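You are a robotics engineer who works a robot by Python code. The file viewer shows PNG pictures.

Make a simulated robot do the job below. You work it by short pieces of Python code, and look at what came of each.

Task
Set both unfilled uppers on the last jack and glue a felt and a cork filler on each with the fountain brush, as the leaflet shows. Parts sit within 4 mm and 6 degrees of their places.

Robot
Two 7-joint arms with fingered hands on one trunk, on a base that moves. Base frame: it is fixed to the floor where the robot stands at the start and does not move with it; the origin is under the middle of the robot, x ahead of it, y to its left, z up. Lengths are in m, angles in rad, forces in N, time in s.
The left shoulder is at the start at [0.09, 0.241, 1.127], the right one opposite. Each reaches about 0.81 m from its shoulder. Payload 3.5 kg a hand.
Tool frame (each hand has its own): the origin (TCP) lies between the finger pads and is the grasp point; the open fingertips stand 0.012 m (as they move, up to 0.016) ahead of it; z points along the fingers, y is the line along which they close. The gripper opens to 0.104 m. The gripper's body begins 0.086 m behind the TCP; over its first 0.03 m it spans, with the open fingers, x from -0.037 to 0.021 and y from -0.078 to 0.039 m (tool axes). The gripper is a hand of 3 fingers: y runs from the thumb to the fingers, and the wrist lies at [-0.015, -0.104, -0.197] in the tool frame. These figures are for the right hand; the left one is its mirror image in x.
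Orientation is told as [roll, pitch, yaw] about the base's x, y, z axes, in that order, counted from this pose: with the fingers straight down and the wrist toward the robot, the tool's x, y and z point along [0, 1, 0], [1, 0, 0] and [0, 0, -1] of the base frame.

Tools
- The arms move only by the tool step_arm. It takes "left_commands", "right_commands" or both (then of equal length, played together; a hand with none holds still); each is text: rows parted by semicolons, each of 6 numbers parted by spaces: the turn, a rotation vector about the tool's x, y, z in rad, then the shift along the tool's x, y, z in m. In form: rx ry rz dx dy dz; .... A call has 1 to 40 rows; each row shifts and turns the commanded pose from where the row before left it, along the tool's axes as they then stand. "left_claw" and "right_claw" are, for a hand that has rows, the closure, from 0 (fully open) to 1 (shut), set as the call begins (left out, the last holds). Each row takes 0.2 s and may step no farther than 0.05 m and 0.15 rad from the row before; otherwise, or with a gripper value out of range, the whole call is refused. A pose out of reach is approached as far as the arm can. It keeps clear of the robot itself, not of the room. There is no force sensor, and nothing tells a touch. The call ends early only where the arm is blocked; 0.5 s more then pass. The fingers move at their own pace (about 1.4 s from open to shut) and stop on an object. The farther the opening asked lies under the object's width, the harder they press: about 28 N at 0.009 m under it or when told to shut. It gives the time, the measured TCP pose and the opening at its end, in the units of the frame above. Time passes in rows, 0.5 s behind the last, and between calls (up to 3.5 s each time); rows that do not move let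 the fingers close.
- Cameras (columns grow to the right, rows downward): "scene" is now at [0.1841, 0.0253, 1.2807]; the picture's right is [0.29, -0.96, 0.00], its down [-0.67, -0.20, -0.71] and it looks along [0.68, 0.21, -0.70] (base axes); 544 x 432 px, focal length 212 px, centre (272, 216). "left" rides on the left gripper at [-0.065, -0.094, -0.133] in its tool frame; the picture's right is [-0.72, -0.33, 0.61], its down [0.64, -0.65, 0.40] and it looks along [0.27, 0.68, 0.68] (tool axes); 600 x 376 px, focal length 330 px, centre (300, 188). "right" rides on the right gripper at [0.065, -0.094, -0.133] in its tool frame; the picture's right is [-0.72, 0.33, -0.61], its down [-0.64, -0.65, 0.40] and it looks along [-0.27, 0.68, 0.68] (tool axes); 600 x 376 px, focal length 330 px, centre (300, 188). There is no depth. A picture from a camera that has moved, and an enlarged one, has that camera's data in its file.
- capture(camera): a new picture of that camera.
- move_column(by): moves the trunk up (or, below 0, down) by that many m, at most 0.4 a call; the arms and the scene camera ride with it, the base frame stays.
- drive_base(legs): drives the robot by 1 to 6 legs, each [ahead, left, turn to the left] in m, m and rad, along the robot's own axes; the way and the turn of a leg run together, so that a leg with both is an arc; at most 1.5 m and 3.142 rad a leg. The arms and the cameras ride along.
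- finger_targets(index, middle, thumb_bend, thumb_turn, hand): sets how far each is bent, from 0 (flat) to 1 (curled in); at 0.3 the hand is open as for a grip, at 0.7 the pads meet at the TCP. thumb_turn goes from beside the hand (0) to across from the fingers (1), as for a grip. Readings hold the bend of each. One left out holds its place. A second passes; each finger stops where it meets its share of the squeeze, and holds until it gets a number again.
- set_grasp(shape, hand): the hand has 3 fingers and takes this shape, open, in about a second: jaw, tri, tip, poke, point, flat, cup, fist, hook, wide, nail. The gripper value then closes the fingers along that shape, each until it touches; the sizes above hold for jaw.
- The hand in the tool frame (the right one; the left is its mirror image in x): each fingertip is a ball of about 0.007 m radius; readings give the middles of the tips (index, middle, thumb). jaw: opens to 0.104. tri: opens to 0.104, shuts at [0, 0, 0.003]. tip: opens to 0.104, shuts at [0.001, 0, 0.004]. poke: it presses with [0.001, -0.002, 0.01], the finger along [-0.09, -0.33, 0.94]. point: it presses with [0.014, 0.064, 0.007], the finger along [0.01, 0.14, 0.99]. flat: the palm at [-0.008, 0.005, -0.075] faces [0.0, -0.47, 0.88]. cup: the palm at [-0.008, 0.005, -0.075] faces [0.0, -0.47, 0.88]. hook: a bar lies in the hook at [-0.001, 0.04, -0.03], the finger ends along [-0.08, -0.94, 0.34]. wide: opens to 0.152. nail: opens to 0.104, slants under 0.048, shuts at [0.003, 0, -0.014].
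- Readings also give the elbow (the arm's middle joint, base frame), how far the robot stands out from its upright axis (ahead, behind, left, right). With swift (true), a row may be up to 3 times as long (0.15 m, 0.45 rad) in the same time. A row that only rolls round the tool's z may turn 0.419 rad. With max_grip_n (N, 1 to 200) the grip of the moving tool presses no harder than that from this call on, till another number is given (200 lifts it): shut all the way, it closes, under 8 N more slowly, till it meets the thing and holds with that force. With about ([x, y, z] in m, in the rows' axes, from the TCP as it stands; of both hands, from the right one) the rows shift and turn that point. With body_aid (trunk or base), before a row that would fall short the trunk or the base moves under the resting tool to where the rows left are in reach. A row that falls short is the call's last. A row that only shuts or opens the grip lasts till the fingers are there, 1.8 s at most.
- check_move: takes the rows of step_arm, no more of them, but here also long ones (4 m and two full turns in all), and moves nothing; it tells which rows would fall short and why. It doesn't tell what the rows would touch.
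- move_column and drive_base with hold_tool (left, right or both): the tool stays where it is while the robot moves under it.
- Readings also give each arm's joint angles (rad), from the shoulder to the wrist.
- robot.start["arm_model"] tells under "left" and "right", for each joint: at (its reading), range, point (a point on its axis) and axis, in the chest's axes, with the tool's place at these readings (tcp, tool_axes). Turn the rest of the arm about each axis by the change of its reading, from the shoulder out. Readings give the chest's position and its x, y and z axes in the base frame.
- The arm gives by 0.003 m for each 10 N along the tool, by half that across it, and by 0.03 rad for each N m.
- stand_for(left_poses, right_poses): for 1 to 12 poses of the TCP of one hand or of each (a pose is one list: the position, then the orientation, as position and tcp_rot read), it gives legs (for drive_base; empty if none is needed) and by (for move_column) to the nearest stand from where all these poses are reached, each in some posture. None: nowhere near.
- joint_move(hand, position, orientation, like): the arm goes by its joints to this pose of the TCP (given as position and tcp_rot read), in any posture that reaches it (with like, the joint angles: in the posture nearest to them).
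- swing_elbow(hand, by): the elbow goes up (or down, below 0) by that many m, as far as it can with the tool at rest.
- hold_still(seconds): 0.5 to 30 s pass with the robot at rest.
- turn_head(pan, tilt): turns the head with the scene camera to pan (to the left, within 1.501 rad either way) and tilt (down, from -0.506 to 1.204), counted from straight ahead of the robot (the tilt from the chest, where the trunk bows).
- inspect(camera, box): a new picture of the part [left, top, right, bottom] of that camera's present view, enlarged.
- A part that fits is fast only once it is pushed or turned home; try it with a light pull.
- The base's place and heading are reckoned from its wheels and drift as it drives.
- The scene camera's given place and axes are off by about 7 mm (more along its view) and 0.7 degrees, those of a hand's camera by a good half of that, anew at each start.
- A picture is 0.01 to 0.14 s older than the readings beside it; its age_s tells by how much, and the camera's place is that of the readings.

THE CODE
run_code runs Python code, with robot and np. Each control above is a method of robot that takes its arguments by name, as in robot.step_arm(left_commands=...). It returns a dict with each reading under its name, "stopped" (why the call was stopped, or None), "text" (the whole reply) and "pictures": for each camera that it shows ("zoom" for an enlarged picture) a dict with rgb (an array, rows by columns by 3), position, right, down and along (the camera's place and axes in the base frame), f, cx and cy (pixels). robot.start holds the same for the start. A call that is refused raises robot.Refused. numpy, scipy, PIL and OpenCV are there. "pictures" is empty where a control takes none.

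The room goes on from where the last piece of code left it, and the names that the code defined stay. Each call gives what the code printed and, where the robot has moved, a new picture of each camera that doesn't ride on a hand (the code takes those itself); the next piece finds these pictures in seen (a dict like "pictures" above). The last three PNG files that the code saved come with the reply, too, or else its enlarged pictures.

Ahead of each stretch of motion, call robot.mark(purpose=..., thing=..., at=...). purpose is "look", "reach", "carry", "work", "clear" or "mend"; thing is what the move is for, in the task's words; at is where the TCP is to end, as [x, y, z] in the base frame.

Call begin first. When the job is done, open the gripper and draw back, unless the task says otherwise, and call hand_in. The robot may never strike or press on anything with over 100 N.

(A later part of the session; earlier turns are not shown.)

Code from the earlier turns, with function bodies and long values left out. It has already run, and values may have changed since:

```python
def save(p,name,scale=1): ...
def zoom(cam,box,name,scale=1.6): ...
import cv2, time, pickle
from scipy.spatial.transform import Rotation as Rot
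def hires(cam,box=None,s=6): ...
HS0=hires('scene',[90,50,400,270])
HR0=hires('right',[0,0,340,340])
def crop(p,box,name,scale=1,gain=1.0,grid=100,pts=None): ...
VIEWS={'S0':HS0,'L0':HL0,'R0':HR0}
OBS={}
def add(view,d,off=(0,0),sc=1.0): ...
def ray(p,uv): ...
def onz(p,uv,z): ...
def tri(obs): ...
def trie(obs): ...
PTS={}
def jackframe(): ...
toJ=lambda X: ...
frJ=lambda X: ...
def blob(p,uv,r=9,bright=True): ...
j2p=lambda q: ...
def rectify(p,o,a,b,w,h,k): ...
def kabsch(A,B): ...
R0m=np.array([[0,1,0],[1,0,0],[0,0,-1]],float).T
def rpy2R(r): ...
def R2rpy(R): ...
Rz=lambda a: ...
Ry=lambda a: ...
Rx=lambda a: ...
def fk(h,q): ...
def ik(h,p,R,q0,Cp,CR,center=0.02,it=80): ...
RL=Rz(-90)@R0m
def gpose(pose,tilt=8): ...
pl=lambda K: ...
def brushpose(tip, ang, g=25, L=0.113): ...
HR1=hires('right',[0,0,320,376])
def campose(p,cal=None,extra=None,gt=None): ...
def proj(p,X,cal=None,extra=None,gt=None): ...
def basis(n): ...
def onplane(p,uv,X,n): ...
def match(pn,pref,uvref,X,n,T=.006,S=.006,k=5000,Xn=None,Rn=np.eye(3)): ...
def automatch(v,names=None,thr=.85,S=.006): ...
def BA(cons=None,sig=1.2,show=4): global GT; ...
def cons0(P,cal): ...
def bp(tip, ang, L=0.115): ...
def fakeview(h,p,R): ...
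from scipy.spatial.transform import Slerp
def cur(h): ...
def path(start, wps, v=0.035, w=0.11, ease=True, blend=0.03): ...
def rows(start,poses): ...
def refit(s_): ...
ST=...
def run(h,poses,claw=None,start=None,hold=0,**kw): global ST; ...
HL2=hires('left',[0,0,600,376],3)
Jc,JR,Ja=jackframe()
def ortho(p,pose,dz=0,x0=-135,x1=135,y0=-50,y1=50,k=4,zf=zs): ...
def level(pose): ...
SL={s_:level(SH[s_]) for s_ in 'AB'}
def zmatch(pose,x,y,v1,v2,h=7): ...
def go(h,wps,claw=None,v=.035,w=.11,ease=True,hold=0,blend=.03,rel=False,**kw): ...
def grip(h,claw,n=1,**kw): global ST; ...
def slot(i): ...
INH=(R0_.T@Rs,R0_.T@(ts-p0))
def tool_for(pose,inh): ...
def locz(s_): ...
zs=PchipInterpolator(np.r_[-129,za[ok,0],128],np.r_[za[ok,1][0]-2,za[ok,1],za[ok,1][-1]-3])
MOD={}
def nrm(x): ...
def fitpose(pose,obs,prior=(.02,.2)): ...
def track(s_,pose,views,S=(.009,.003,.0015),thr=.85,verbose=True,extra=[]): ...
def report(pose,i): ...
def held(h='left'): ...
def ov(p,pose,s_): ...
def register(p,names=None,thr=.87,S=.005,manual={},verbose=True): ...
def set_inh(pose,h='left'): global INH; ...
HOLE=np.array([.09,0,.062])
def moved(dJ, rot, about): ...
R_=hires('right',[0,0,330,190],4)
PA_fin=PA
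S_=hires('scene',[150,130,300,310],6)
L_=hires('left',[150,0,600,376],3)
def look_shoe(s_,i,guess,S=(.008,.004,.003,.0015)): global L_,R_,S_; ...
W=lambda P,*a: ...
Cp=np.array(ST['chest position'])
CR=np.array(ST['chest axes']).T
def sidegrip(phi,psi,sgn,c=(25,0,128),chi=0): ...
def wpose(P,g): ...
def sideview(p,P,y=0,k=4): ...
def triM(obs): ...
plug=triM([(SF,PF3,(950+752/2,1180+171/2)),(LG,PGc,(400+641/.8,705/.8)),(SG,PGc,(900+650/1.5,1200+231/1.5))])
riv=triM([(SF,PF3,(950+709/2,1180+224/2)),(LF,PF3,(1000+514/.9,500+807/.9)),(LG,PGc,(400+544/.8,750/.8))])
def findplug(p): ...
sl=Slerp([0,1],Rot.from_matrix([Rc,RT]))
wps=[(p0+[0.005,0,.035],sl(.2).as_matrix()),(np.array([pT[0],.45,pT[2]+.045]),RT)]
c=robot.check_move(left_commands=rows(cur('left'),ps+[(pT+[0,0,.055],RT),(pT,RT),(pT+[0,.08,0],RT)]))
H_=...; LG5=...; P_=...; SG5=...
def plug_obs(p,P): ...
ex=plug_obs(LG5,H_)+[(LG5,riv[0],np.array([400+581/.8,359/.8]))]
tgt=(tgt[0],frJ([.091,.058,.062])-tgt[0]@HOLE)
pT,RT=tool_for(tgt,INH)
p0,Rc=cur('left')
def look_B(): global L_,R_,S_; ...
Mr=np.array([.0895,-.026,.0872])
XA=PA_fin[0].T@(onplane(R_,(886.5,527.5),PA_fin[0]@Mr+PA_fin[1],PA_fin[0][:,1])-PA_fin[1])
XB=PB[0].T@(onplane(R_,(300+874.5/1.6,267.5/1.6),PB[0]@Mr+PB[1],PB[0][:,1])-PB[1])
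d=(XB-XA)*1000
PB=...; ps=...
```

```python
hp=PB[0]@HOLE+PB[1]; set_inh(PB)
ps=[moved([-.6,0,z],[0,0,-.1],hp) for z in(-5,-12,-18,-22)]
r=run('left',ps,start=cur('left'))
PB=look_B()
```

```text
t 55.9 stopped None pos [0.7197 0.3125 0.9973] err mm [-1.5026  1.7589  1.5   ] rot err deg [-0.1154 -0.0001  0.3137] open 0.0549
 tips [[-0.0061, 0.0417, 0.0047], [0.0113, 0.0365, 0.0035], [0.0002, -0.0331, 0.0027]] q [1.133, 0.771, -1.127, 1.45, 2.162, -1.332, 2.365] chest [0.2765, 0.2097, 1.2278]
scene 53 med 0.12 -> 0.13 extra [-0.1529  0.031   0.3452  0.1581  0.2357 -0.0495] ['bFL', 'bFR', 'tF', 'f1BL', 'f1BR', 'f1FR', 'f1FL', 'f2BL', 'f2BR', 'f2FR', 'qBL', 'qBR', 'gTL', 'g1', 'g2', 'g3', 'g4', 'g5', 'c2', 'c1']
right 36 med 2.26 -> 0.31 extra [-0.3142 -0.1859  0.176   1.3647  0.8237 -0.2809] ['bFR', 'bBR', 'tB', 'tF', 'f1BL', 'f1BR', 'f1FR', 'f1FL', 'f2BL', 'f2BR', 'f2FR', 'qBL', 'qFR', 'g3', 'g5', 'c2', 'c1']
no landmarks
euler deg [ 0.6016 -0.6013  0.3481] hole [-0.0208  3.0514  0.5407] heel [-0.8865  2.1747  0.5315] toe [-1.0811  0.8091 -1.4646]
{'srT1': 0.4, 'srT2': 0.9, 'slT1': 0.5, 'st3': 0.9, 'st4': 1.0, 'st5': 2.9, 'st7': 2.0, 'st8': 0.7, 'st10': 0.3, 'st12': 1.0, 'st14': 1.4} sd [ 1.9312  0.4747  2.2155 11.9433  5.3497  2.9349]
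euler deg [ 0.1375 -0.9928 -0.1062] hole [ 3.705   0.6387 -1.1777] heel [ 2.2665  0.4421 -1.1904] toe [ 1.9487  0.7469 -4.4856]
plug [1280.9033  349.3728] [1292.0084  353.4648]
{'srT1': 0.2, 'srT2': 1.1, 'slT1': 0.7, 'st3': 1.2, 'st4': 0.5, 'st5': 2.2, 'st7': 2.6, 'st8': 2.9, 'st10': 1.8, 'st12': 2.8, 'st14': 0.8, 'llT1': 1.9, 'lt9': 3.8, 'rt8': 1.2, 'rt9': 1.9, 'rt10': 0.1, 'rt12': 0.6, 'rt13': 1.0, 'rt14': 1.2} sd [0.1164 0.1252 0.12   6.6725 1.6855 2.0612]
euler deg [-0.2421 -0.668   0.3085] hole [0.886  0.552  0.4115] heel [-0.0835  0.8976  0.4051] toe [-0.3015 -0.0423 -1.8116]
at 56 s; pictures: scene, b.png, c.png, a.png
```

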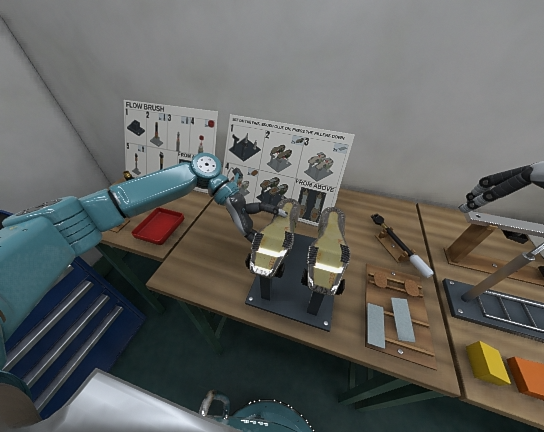

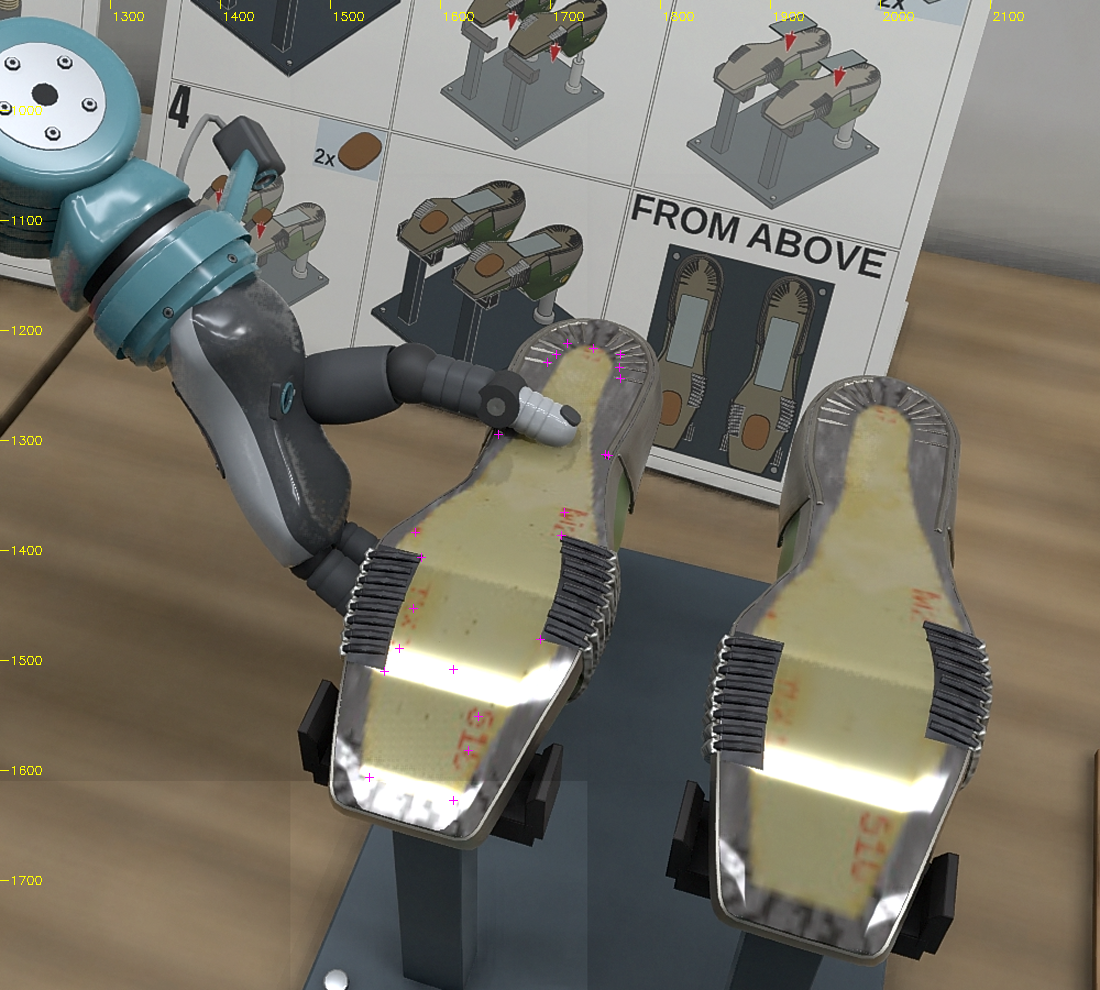

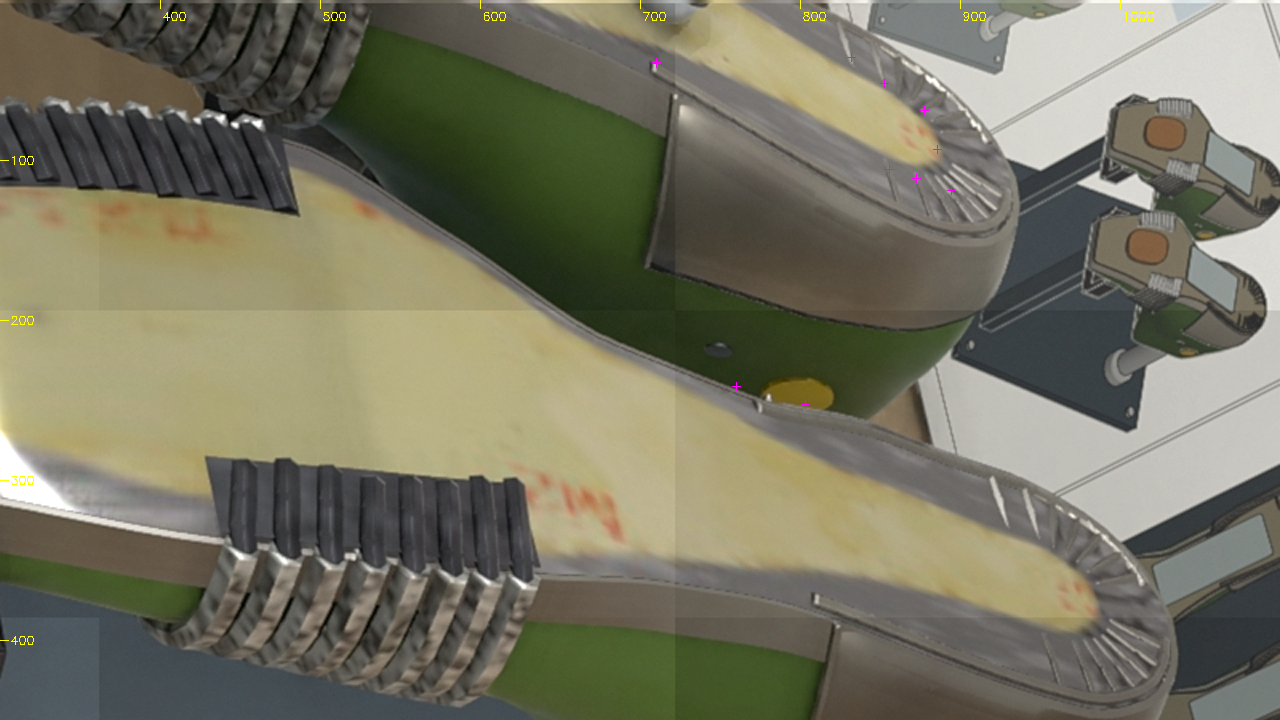

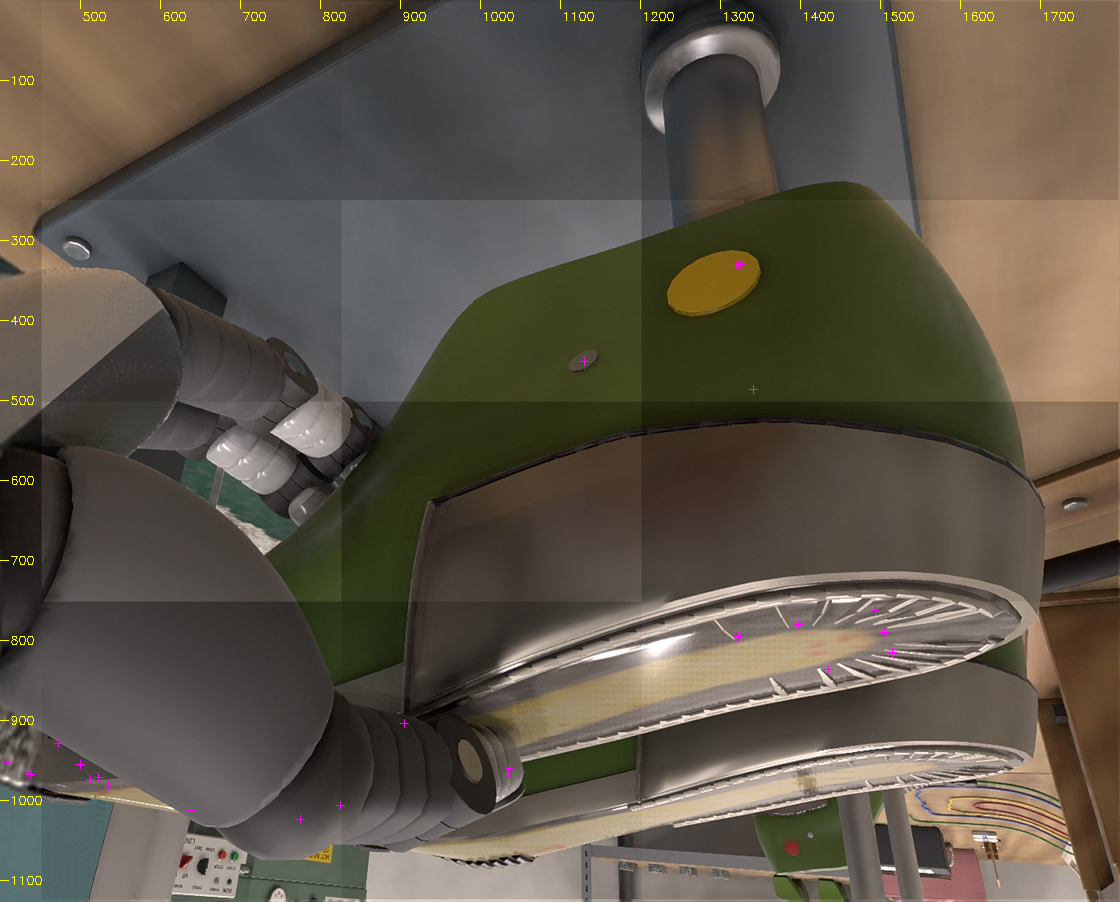

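```python
p0,Rc=cur('left'); q=np.array(ST['left_joint angles'])
keys={'toeL':frJ([-.11,.08,.17]),'heelL':frJ([.09,.08,.15]),'toeR':frJ([-.11,-.08,.17]),'heelR':frJ([.09,-.08,.15]),'tipL':frJ([.03,.058,.2]),}
for p,R in [((.66,.49,1.2),Rc),((.68,.50,1.15),Rc),((.66,.50,1.18),Rx(15)@Rc),((.68,.50,1.16),Rz(-15)@Rx(10)@Rc),((.70,.49,1.16),Rz(-15)@Rc)]:
    v=fakeview('left',np.array(p),R); qq,e,m=ik('left',np.array(p),R,q,Cp,CR)
    print(p,v['position'],round(m,2),qq.round(2),{k:proj(v,X).round().tolist() for k,X in keys.items()})
```

```text
(0.66, 0.49, 1.2) [0.7545 0.6266 1.2522] 0.24 [ 1.62  1.24 -1.23  1.5   2.55 -1.77  2.42] {'toeL': [345.0, 165.0], 'heelL': [546.0, 96.0], 'toeR': [392.0, 217.0], 'heelR': [548.0, 179.0], 'tipL': [484.0, 170.0]}
(0.68, 0.5, 1.15) [0.7745 0.6366 1.2022] 0.24 [ 1.47  1.19 -1.18  1.4   2.47 -1.77  2.3 ] {'toeL': [332.0, 209.0], 'heelL': [534.0, 153.0], 'toeR': [383.0, 252.0], 'heelR': [539.0, 222.0], 'tipL': [472.0, 224.0]}
(0.66, 0.5, 1.18) [0.7545 0.6184 1.2658] 0.21 [ 1.91  1.22 -1.52  1.53  2.41 -1.8   2.47] {'toeL': [360.0, 231.0], 'heelL': [568.0, 187.0], 'toeR': [404.0, 296.0], 'heelR': [574.0, 277.0], 'tipL': [504.0, 253.0]}
(0.68, 0.5, 1.16) [0.8037 0.5967 1.2351] 0.04 [ 1.83  1.02 -1.57  1.23  2.43 -1.97  2.12] {'toeL': [382.0, 234.0], 'heelL': [600.0, 149.0], 'toeR': [453.0, 288.0], 'heelR': [648.0, 242.0], 'tipL': [537.0, 237.0]}
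(0.7, 0.49, 1.16) [0.8266 0.5974 1.2122] 0.0 [ 1.68  0.93 -1.43  1.04  2.49 -2.01  2.06] {'toeL': [356.0, 203.0], 'heelL': [555.0, 111.0], 'toeR': [428.0, 243.0], 'heelR': [603.0, 189.0], 'tipL': [496.0, 199.0]}
at 56 s; pictures: none, as the robot has not moved
```

```python
RB_=hires('right',[0,150,360,376],6); RB_['extra']=R_['extra']; SB_=hires('scene',[355,200,445,375],6); SB_['extra']=S_['extra']
crop(RB_,[1330,1180,2000,2030],'a.png',1.4,1.4,100); crop(SB_,[2180,1240,2640,1700],'b.png',2.4,1.5,50); crop(HR1,[1480,1450,1800,1900],'c.png',2.4,1.5,50)
```

```text
at 56 s; pictures: a.png, b.png, c.png
```

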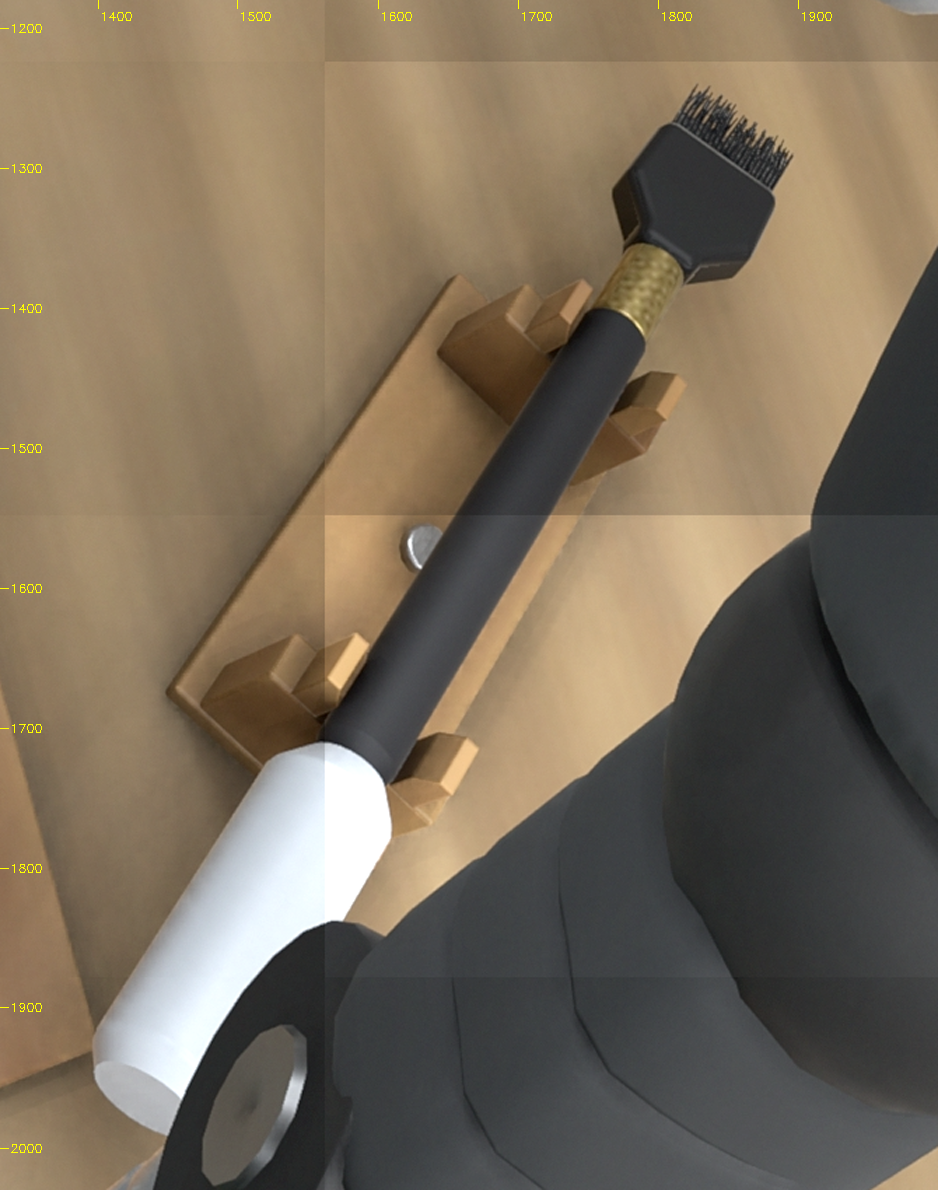

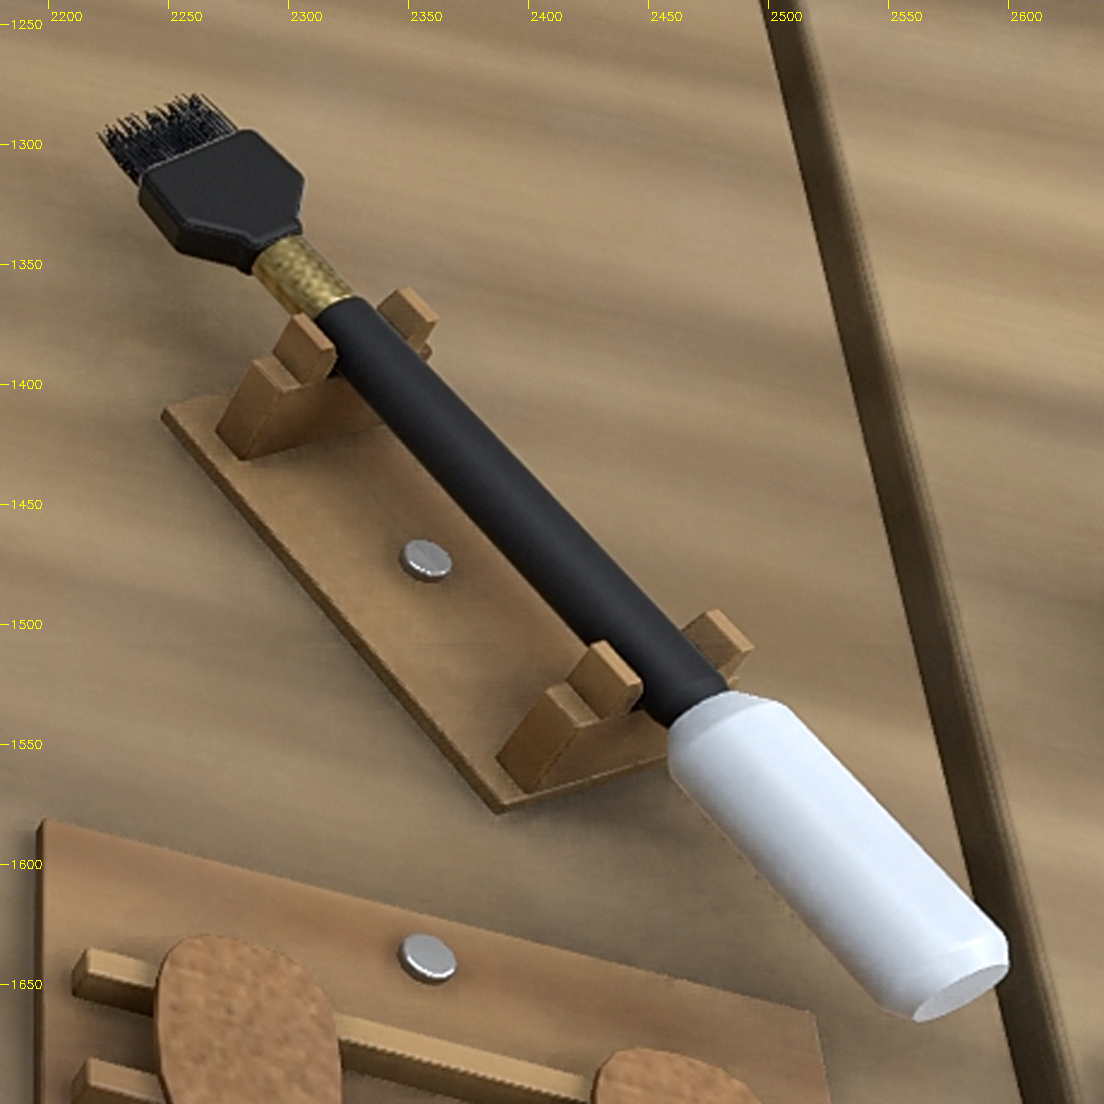

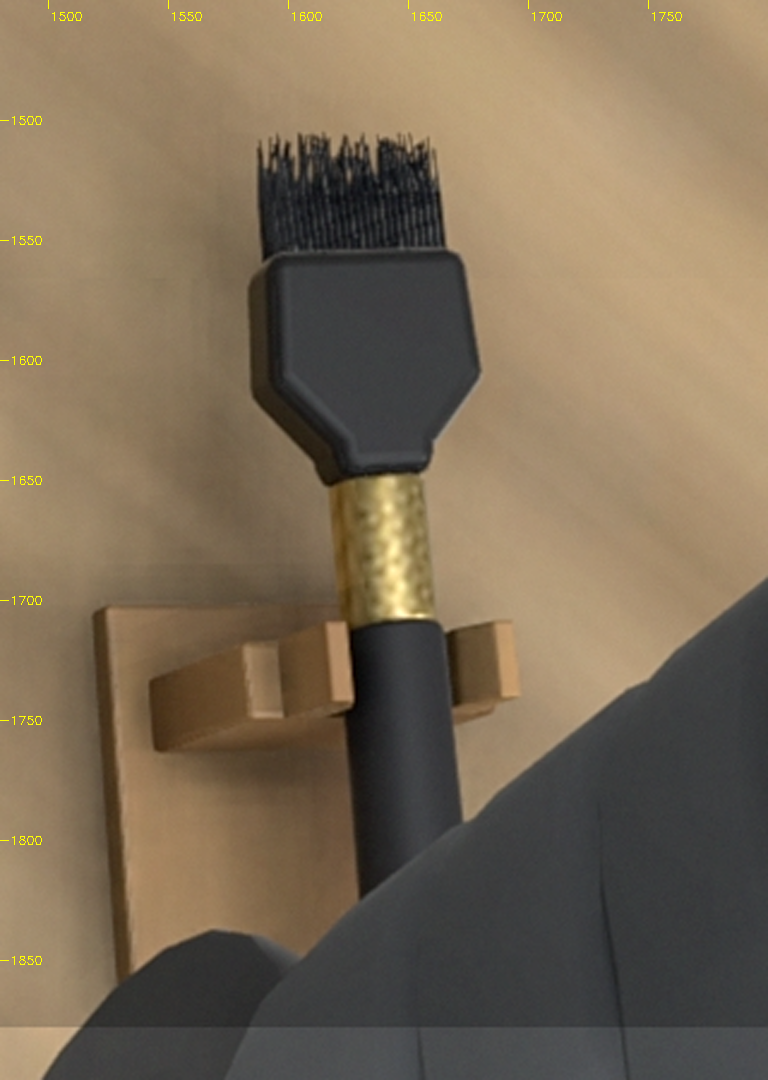

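```python
def T3(obs):
    I=(np.eye(3),np.zeros(3)); X,e=triM([(p,I,np.array(uv,float)) for p,uv in obs]); return X,e
a=lambda u,v:(RB_,(1330+u/1.4,1180+v/1.4)); b=lambda u,v:(SB_,(2180+u/2.4,1240+v/2.4)); c=lambda u,v:(HR1,(1480+u/2.4,1450+v/2.4))
BP={}
for k,o in dict(tipL=[a(696,84),b(101,130),c(270,136)],tipR=[a(793,153),b(204,94),c(428,136)],hL=[a(672,122),b(142,174),c(275,252)],hR=[a(775,195),b(248,130),c(457,251)],
  fk1=[a(582,279),b(302,313),c(334,621)],fk2=[a(678,375),b(405,288),c(505,620)],fk3=[a(357,633),b(599,641)],fk4=[a(469,737),b(717,610)],end=[b(961,991),(HR0,OBS['br_end']['R0']),(HS0,OBS['br_end']['S0']),(HL2,OBS['br_end']['L2'])],
  fer=[a(622,316),b(335,300),c(391,620)]).items():
    BP[k],e=T3(o); print(k,BP[k],e)
# axis from the handle's two edges
def plane(p,e1,e2):
    ns=[]
    for e in(e1,e2):
        o,d1=ray(p,e[0][1]); _,d2=ray(p,e[1][1]); n_=np.cross(d1,d2); ns.append(n_/np.linalg.norm(n_))
    m=ns[0]+ns[1]; m/=np.linalg.norm(m); return o,m,np.arccos(ns[0]@ns[1])
P1=plane(RB_,(a(560,352),a(370,650)),(a(612,410),a(415,742))); P2=plane(SB_,(b(338,372),b(590,642)),(b(378,312),b(686,645)))
ax=np.cross(P1[1],P2[1]); ax/=np.linalg.norm(ax); ax*=np.sign(ax[0]); mid=np.mean([BP[k] for k in('fk1','fk2','fk3','fk4')],0)
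X0=np.linalg.solve(np.array([P1[1],P2[1],ax]),[P1[1]@P1[0],P2[1]@P2[0],ax@mid]); print(ax,X0,mid,np.degrees(np.arctan2(ax[1],ax[0])))
for k in BP: d=BP[k]-X0; print(k,round(d@ax*1000,1),round(d@np.cross([0,0,1],ax)*1000,1),round(d[2]*1000,1))
```

```text
tipL [0.9583 0.0614 0.8871] [4.3, 0.5, 3.1]
tipR [0.9711 0.0413 0.8931] [1.7, 2.4, 2.7]
hL [0.9436 0.0537 0.8897] [0.7, 0.4, 0.8]
hR [0.9567 0.0327 0.8973] [0.6, 0.2, 0.8]
fk1 [0.9017 0.0252 0.8956] [3.8, 1.7, 2.3]
fk2 [0.917  0.0026 0.8952] [3.4, 0.8, 2.5]
fk3 [ 0.8258 -0.0242  0.8968] [2.5, 1.3]
fk4 [ 0.8395 -0.0466  0.8983] [1.2, 0.6]
end [ 0.7674 -0.0792  0.8908] [1.3, 0.7, 0.7, 0.5]
fer [0.9084 0.0171 0.8946] [1.9, 1.6, 1.5]
[ 0.8356  0.5492 -0.0112] [ 0.8708 -0.0106  0.8899] [ 0.871  -0.0108  0.8965] 33.31717194482411
tipL 112.7 12.2 -2.8
tipR 112.3 -11.7 3.2
hL 96.1 13.8 -0.2
hR 95.5 -10.9 7.4
fk1 45.4 13.0 5.7
fk2 45.8 -14.3 5.3
fk3 -45.2 13.4 6.9
fk4 -46.0 -12.8 8.4
end -124.0 -0.5 0.9
fer 46.5 2.6 4.7
at 56 s; pictures: none, as the robot has not moved
```

```python
p0,Rc=cur('left'); park=(np.array([.66,.50,1.18]),Rx(8)@Rc)
robot.mark(purpose='clear',thing='second unfilled upper',at=park[0].tolist())
r=grip('left',0.08)
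p0,Rc=cur('left')
r=go('left',[(p0+[0,.085,0],Rc),(np.array([.70,.47,1.06]),Rc),park],v=.04,blend=.02)
S_=hires('scene',[215,130,380,340],6); R_=hires('right',[0,0,330,190],4); LP=hires('left',[290,60,600,340],6); register(S_); register(R_); register(LP)
PA_fin=track('A',PA_fin,[S_,R_,LP],S=(.004,.003,.002),thr=.82); report(PA_fin,-1)
PB_fin=track('B',PB,[S_,R_,LP],S=(.004,.003,.002),thr=.82); report(PB_fin,1)
crop(LP,[1700,300,3600,2100],'a.png',.65,1.1,100,pts=ov(LP,PA_fin,'A')+ov(LP,PB_fin,'B')); crop(S_,[1400,1100,2200,1800],'b.png',1.4,1.3,100,pts=ov(S_,PA_fin,'A')+ov(S_,PB_fin,'B'))
```

```text
t 57.6 None pos [0.7196, 0.3113, 0.9956] [1.504, 1.042, 3.139] open 0.0955 tips [[-0.0067, 0.0569, 0.0033], [0.0106, 0.0543, 0.0038], [0.0006, -0.0558, 0.0026]] [0.31, 0.33, 0.34, 0.98]
t 60.2 stopped None pos [0.6621 0.4989 1.1796] err mm [ 2.1 -1.1 -0.4] rot err deg [-0.1297 -0.3642 -0.1005] open 0.0942
 tips [[-0.0059, 0.0553, 0.0041], [0.0106, 0.0543, 0.0038], [0.0006, -0.0558, 0.0026]] q [1.436, 1.196, -0.963, 1.517, 2.363, -1.857, 2.513] chest [0.2765, 0.2089, 1.2292]
scene 56 med 0.12 -> 0.19 extra [-0.162   0.3496  0.4547  0.5722  0.1603  0.0217] ['bFL', 'bFR', 'tF', 'f1BL', 'f1BR', 'f1FR', 'f1FL', 'f2BL', 'f2BR', 'f2FR', 'f2FL', 'qBL', 'qBR', 'gTL', 'g1', 'g2', 'g3', 'g4', 'g5', 'c2', 'c1']
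right 36 med 2.3 -> 0.31 extra [-0.2865 -0.1818  0.2225  1.3835  0.922  -0.2478] ['bFR', 'bBR', 'tB', 'tF', 'f1BL', 'f1BR', 'f1FR', 'f1FL', 'f2BL', 'f2BR', 'f2FR', 'qBL', 'qFR', 'g3', 'g5', 'c2', 'c1']
left 2 med 4.52 -> 0.31 extra [ 0.3887  0.5338  0.0989 -1.0714  0.6949  1.8811] ['bFL', 'bBL']
{'srT1': 0.3, 'srT2': 1.5, 'slT1': 0.8, 'st3': 1.6, 'st4': 1.4, 'st5': 1.0, 'st7': 2.5, 'st8': 1.9, 'st10': 0.8, 'st12': 1.0, 'rrT1': 0.5, 'rrT2': 0.6, 'rlT1': 2.8, 'rlT2': 0.9, 'rt0': 1.7, 'rt1': 1.8, 'rt3': 0.0, 'rt4': 1.7, 'rt5': 1.7, 'rt6': 0.5, 'rt8': 0.7, 'rt9': 0.9, 'rt10': 0.2, 'rt12': 1.0, 'lrT1': 2.7, 'lrT2': 2.1, 'llT1': 1.6, 'ldot': 1.2, 'lt2': 0.6, 'lt4': 3.0, 'lt5': 3.7, 'lt9': 1.9, 'lt13': 1.7, 'lt14': 2.3} sd [0.0783 0.1041 0.1166 5.8361 1.2328 1.2566]
euler deg [-0.2974 -0.8371 -0.4081] hole [ 1.6136 -1.1137  1.1271] heel [ 0.4041 -0.6743  1.1171] toe [ 0.1378  0.7847 -1.6611]
{'srT1': 1.4, 'srT2': 0.4, 'slT1': 0.8, 'st3': 0.9, 'st4': 1.7, 'st5': 2.2, 'st7': 2.5, 'st8': 1.4, 'st10': 0.6, 'st12': 0.9, 'rt8': 1.2, 'rt9': 1.0, 'rt10': 0.6, 'rt12': 0.6, 'rt13': 0.5, 'rt14': 1.7, 'lrT2': 3.1, 'llT1': 0.2, 'llT2': 0.8, 'ldot': 1.2, 'lt0': 2.3, 'lt1': 1.1, 'lt5': 2.6, 'lt6': 4.7, 'lt8': 2.7, 'lt9': 3.9, 'lt10': 0.4, 'lt13': 1.3, 'lt14': 2.6} sd [0.1159 0.1279 0.131  6.7722 1.385  1.7175]
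euler deg [-0.9156 -0.4538  0.259 ] hole [-0.2674 -1.42    1.2574] heel [-0.9308 -0.0967  1.2442] toe [-1.0827 -0.6367 -0.2639]
at 60 s; pictures: scene, a.png, b.png
```

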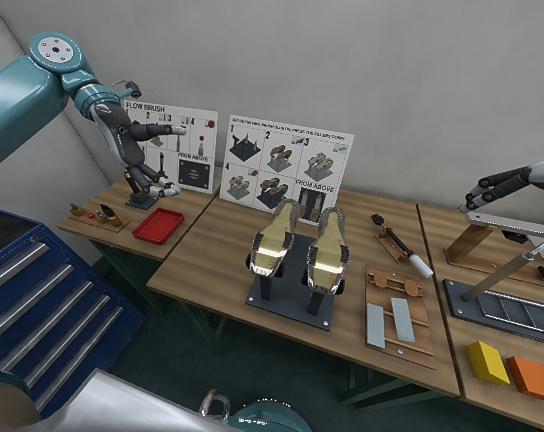

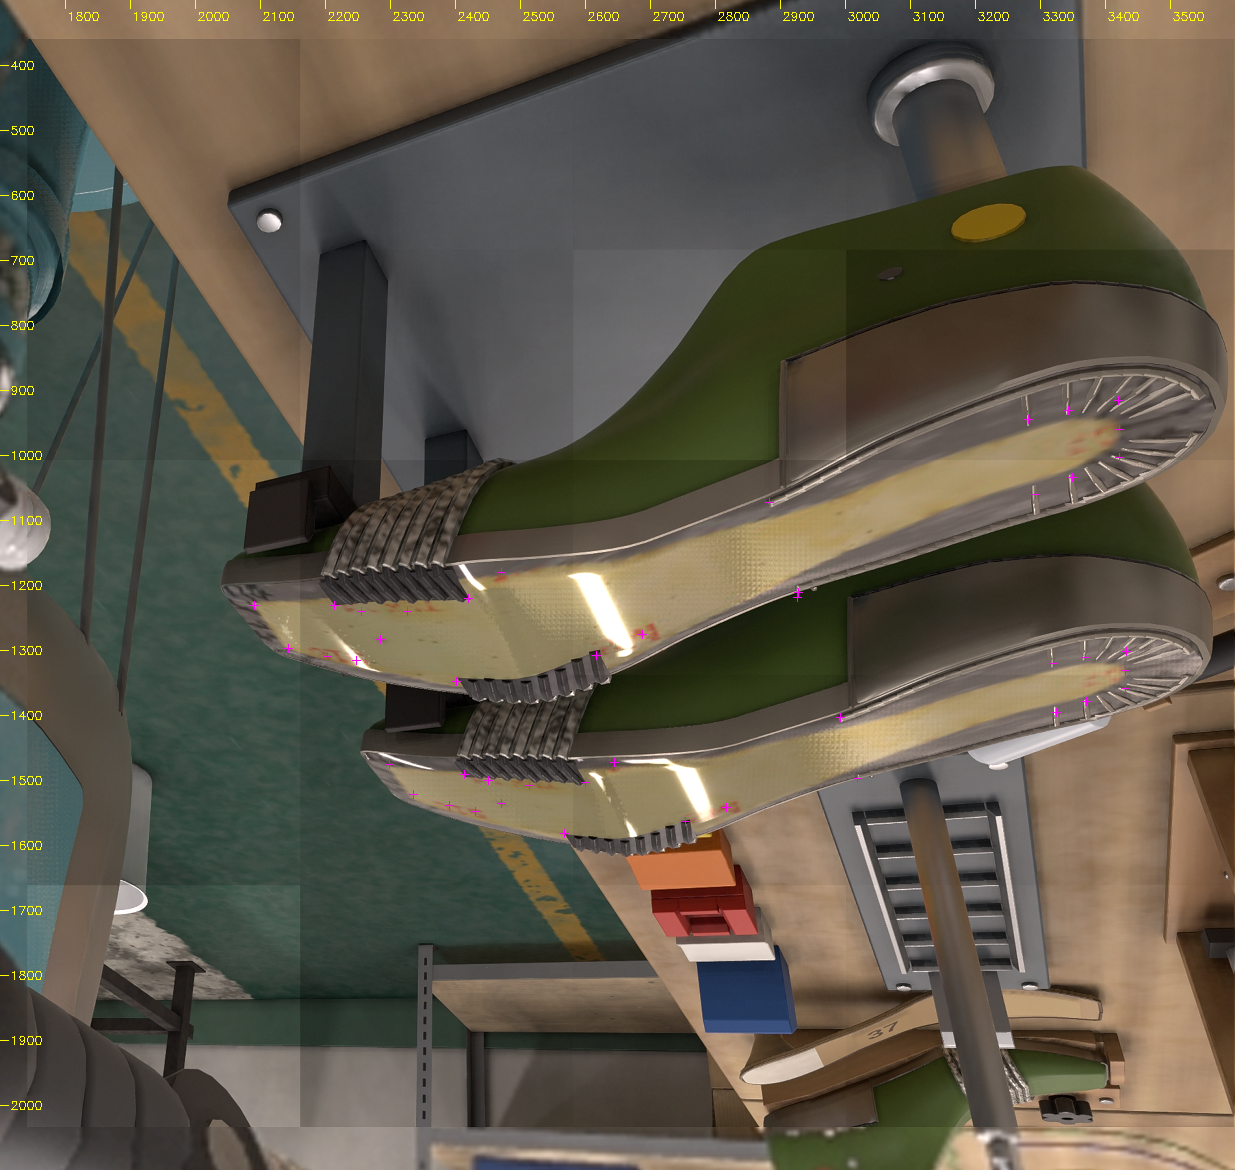

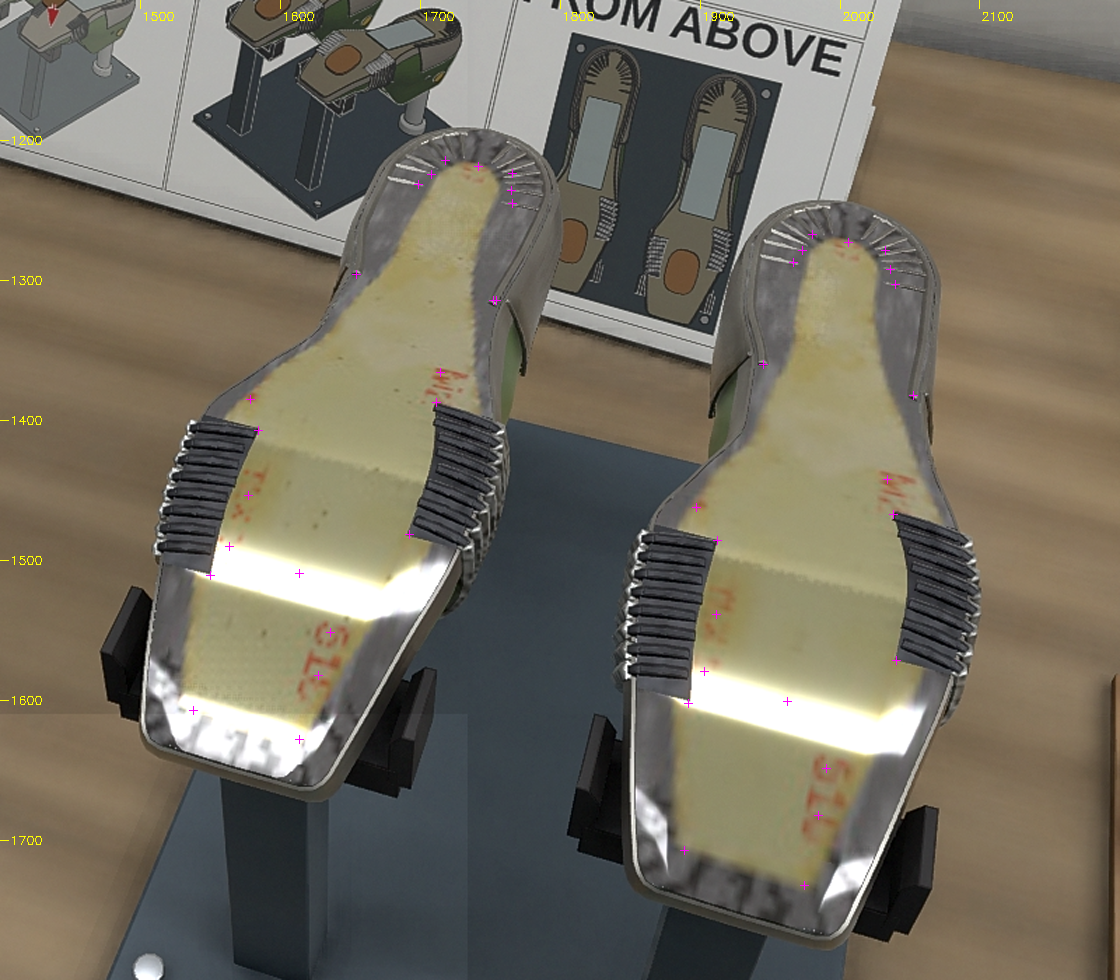

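```python
S_dry,R_dry,L_dry=S_,R_,LP
PA_fin=track('A',PA_fin,[S_,R_],S=(.003,.002),thr=.82,verbose=False)
def feat_obs(s_,pose,p,thr=.85,S=.003):
    Rr,tr=SL[s_]; R,t=pose; out={}
    for k,M in MOD[s_].items():
        best=(None,0)
        for w in('L1','L0','S1')+(('L2',) if s_=='A' else ()):
            uvr=proj(VIEWS[w],Rr@M+tr); H,W_=VIEWS[w]['rgb'].shape[:2]
            if not(30<uvr[0]<W_-30 and 30<uvr[1]<H-30): continue
            m=match(p,VIEWS[w],uvr,Rr@M+tr,Rr@nrm(M[0]),T=.006,S=S,Xn=R@M+t,Rn=R@Rr.T)
            if m[1]>best[1]: best=m
        if best[1]>thr: out[k]=best[0]
    return out
fo=feat_obs('A',PA_fin,LP)
for k in fo: PTS['JA_'+k]=PA_fin[0]@MOD['A'][k]+PA_fin[1]
man={'JA_'+k:v for k,v in fo.items()}; man['bFL']=(1700+269.5/.65,300+221/.65)
register(LP,names=['bFL'],manual=man)
PB_fin=track('B',PB_fin,[S_,R_,LP],S=(.003,.002),thr=.82); report(PA_fin,-1); report(PB_fin,1)
Cp=np.array(ST['chest position']); CR=np.array(ST['chest axes']).T
g=15; byaw=33.3; bax=Rz(byaw)@np.array([1,0,0.]); bc=np.array([.871,-.0107,.8895])
RBr=Rz(byaw)@Rx(-15)   # brush frame at rest; origin bc
Rgr=Rz(byaw)@Ry(-g)@RL; pgr=bc-0.003*Rgr[:,2]+0.002*bax
BIN=(Rgr.T@RBr,Rgr.T@(bc+.113*bax-pgr))   # brush axes and tip in the tool frame
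def brush_tool(tip,a=58,bin_=None):
    b=bin_ or BIN; Rb=JR@Rz(180)@Ry(a); R=Rb@b[0].T; return tip-R@b[1],R
def sole(i,x,y=0,h=0):
    P=PA_fin if i<0 else PB_fin; return P[0]@np.array([x,y,float(zs(x))+h])/1000+P[1]
q=np.array(ST['right_joint angles'])
seq=dict(hover=(pgr+[0,0,.08],Rgr),grip=(pgr,Rgr),up=(pgr+[-.03,0,.2],Rgr),mid=(np.array([.76,.08,1.15]),Rz(20)@Ry(-20)@R0m),a=brush_tool(sole(1,-96,0,20)),b=brush_tool(sole(1,70)),c=brush_tool(sole(-1,-96)),d=brush_tool(sole(-1,70)))
for k,(p,R) in seq.items():
    q,e,m=ik('right',p,R,q,Cp,CR); _,_,pts,_=fk('right',q); print(k,p,round(e*1000),round(m,2),q.round(2),'elbow',(Cp+CR@pts[3]).round(2),'wrist',(Cp+CR@pts[5]).round(3),'cam',(p+R@[.065,-.094,-.133]).round(3))
print(robot.check_move(right_commands=rows(cur('right'),list(seq.values())))['text'])
```

```text
left 11 med 4.17 -> 1.83 extra [ 0.124   0.407  -0.2511 -1.4171  0.6946  0.9177] ['bFL', 'JA_rT1', 'JA_rT2', 'JA_lT1', 'JA_lT2', 'JA_t2', 'JA_t4', 'JA_t6', 'JA_t8', 'JA_t9', 'JA_t13']
{'srT1': 1.2, 'srT2': 0.3, 'slT1': 0.9, 'st3': 0.9, 'st4': 1.4, 'st5': 2.0, 'st7': 2.6, 'st8': 1.7, 'st10': 0.6, 'st12': 1.4, 'rt8': 1.3, 'rt9': 0.8, 'rt10': 0.8, 'rt12': 0.6, 'rt13': 0.6, 'rt14': 1.8, 'lrT2': 3.0, 'llT1': 0.5, 'llT2': 0.6, 'ldot': 1.0, 'lt0': 2.2, 'lt1': 1.0, 'lt5': 2.3, 'lt6': 4.8, 'lt8': 2.0, 'lt9': 3.4, 'lt10': 0.9, 'lt13': 1.8, 'lt14': 3.2} sd [0.1153 0.1382 0.1474 7.2522 1.53   1.764 ]
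euler deg [-0.1568 -0.8752 -0.4407] hole [ 1.7342 -0.8894  1.1636] heel [ 0.4682 -0.6524  1.1536] toe [ 0.191   0.8661 -1.7509]
euler deg [-1.2969 -0.507   0.2925] hole [-0.2612 -1.9965  1.3002] heel [-1.0049 -0.1217  1.2757] toe [-1.1742 -0.6399 -0.4113]
hover [ 0.872  -0.01    0.9724] 0 0.44 [ 1.43  0.52 -1.4   1.44  0.66 -1.57  1.97] elbow [ 0.56 -0.16  1.16] wrist [0.76  0.041 1.159] cam [0.844 0.084 1.118]
grip [ 0.872  -0.01    0.8924] 0 0.49 [ 1.09  0.42 -1.09  1.33  0.33 -1.51  1.84] elbow [ 0.54 -0.13  1.08] wrist [0.76  0.041 1.079] cam [0.844 0.084 1.038]
up [ 0.842  -0.01    1.0924] 0 0.38 [ 1.88  0.6  -1.68  1.61  1.05 -1.63  2.06] elbow [ 0.56 -0.18  1.28] wrist [0.73  0.041 1.279] cam [0.814 0.084 1.238]
mid [0.76 0.08 1.15] 0 0.35 [ 1.68  0.87 -1.3   2.16  0.9  -1.21  1.02] elbow [ 0.51 -0.24  1.23] wrist [0.61  0.009 1.3  ] cam [0.612 0.095 1.243]
a [0.663  0.3116 1.147 ] 0 0.43 [ 2.05  0.03 -1.57  1.92  1.05 -1.34  0.39] elbow [ 0.58 -0.01  1.33] wrist [0.521 0.262 1.313] cam [0.507 0.262 1.21 ]
b [0.8293 0.3082 1.112 ] 0 0.4 [ 1.7   0.   -1.43  1.35  0.9  -1.15 -0.2 ] elbow [ 0.6  -0.    1.24] wrist [0.687 0.258 1.278] cam [0.674 0.258 1.175]
c [0.6622 0.1965 1.1257] 0 0.23 [ 1.96  0.42 -1.57  2.29  0.98 -1.35  0.35] elbow [ 0.57 -0.13  1.31] wrist [0.52  0.147 1.291] cam [0.506 0.146 1.189]
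d [0.8284 0.1918 1.1118] 0 0.77 [ 1.65  0.37 -1.37  1.68  0.93 -1.17 -0.26] elbow [ 0.59 -0.11  1.22] wrist [0.686 0.142 1.277] cam [0.673 0.142 1.175]
every row is in reach
right fingertips at the last pose, as now bent (base frame): [[0.841, 0.246, 1.097], [0.855, 0.246, 1.108], [0.817, 0.134, 1.118]]
at 60 s; pictures: scene
```

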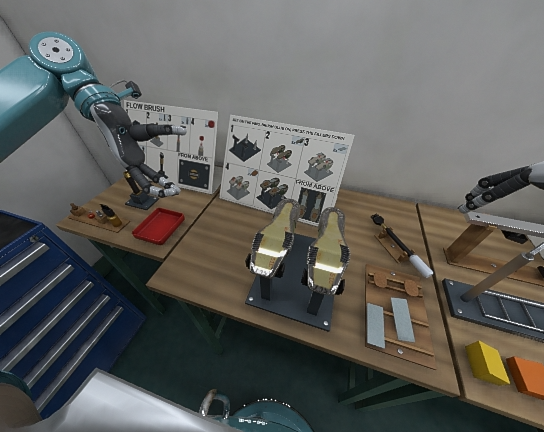

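```python
robot.mark(purpose='reach',thing='fountain brush',at=pgr.tolist())
hov=pgr-0.05*Rgr[:,2]; p0,Rc=cur('right')
r=go('right',[(np.array([.82,-.015,1.06]),Slerp([0,1],Rot.from_matrix([Rc,Rgr]))(.85).as_matrix()),(hov,Rgr)],claw=0.58,v=.035,w=.13)
RH=hires('right',[0,0,450,376],3); register(RH)
pts=[proj(RH,bc+bax*s_) for s_ in(-.045,0,.045,.113)]+[proj(RH,BP[k]) for k in('fk1','fk2','fk3','fk4','hL','hR','tipL','tipR')]+[proj(RH,PTS['bb'])]
crop(RH,[0,0,1500,1128],'a.png',.9,1.2,100,pts=pts)
z=zoom('scene',[330,160,450,290],'b.png',2)
```

```text
t 63.8 stopped None pos [ 0.8639 -0.0182  0.9415] err mm [ 2.6935 -1.0669  0.8059] rot err deg [-0.3275 -0.0228 -0.1378] open 0.044
 tips [[0.0062, 0.0286, 0.0036], [-0.0106, 0.0287, 0.0038], [-0.0004, -0.03, 0.0027]] q [1.386, 0.552, -1.438, 1.461, 0.628, -1.527, 2.012] chest [0.2756, 0.2085, 1.2277]
no landmarks
at 64 s; pictures: scene, a.png, b.png
```

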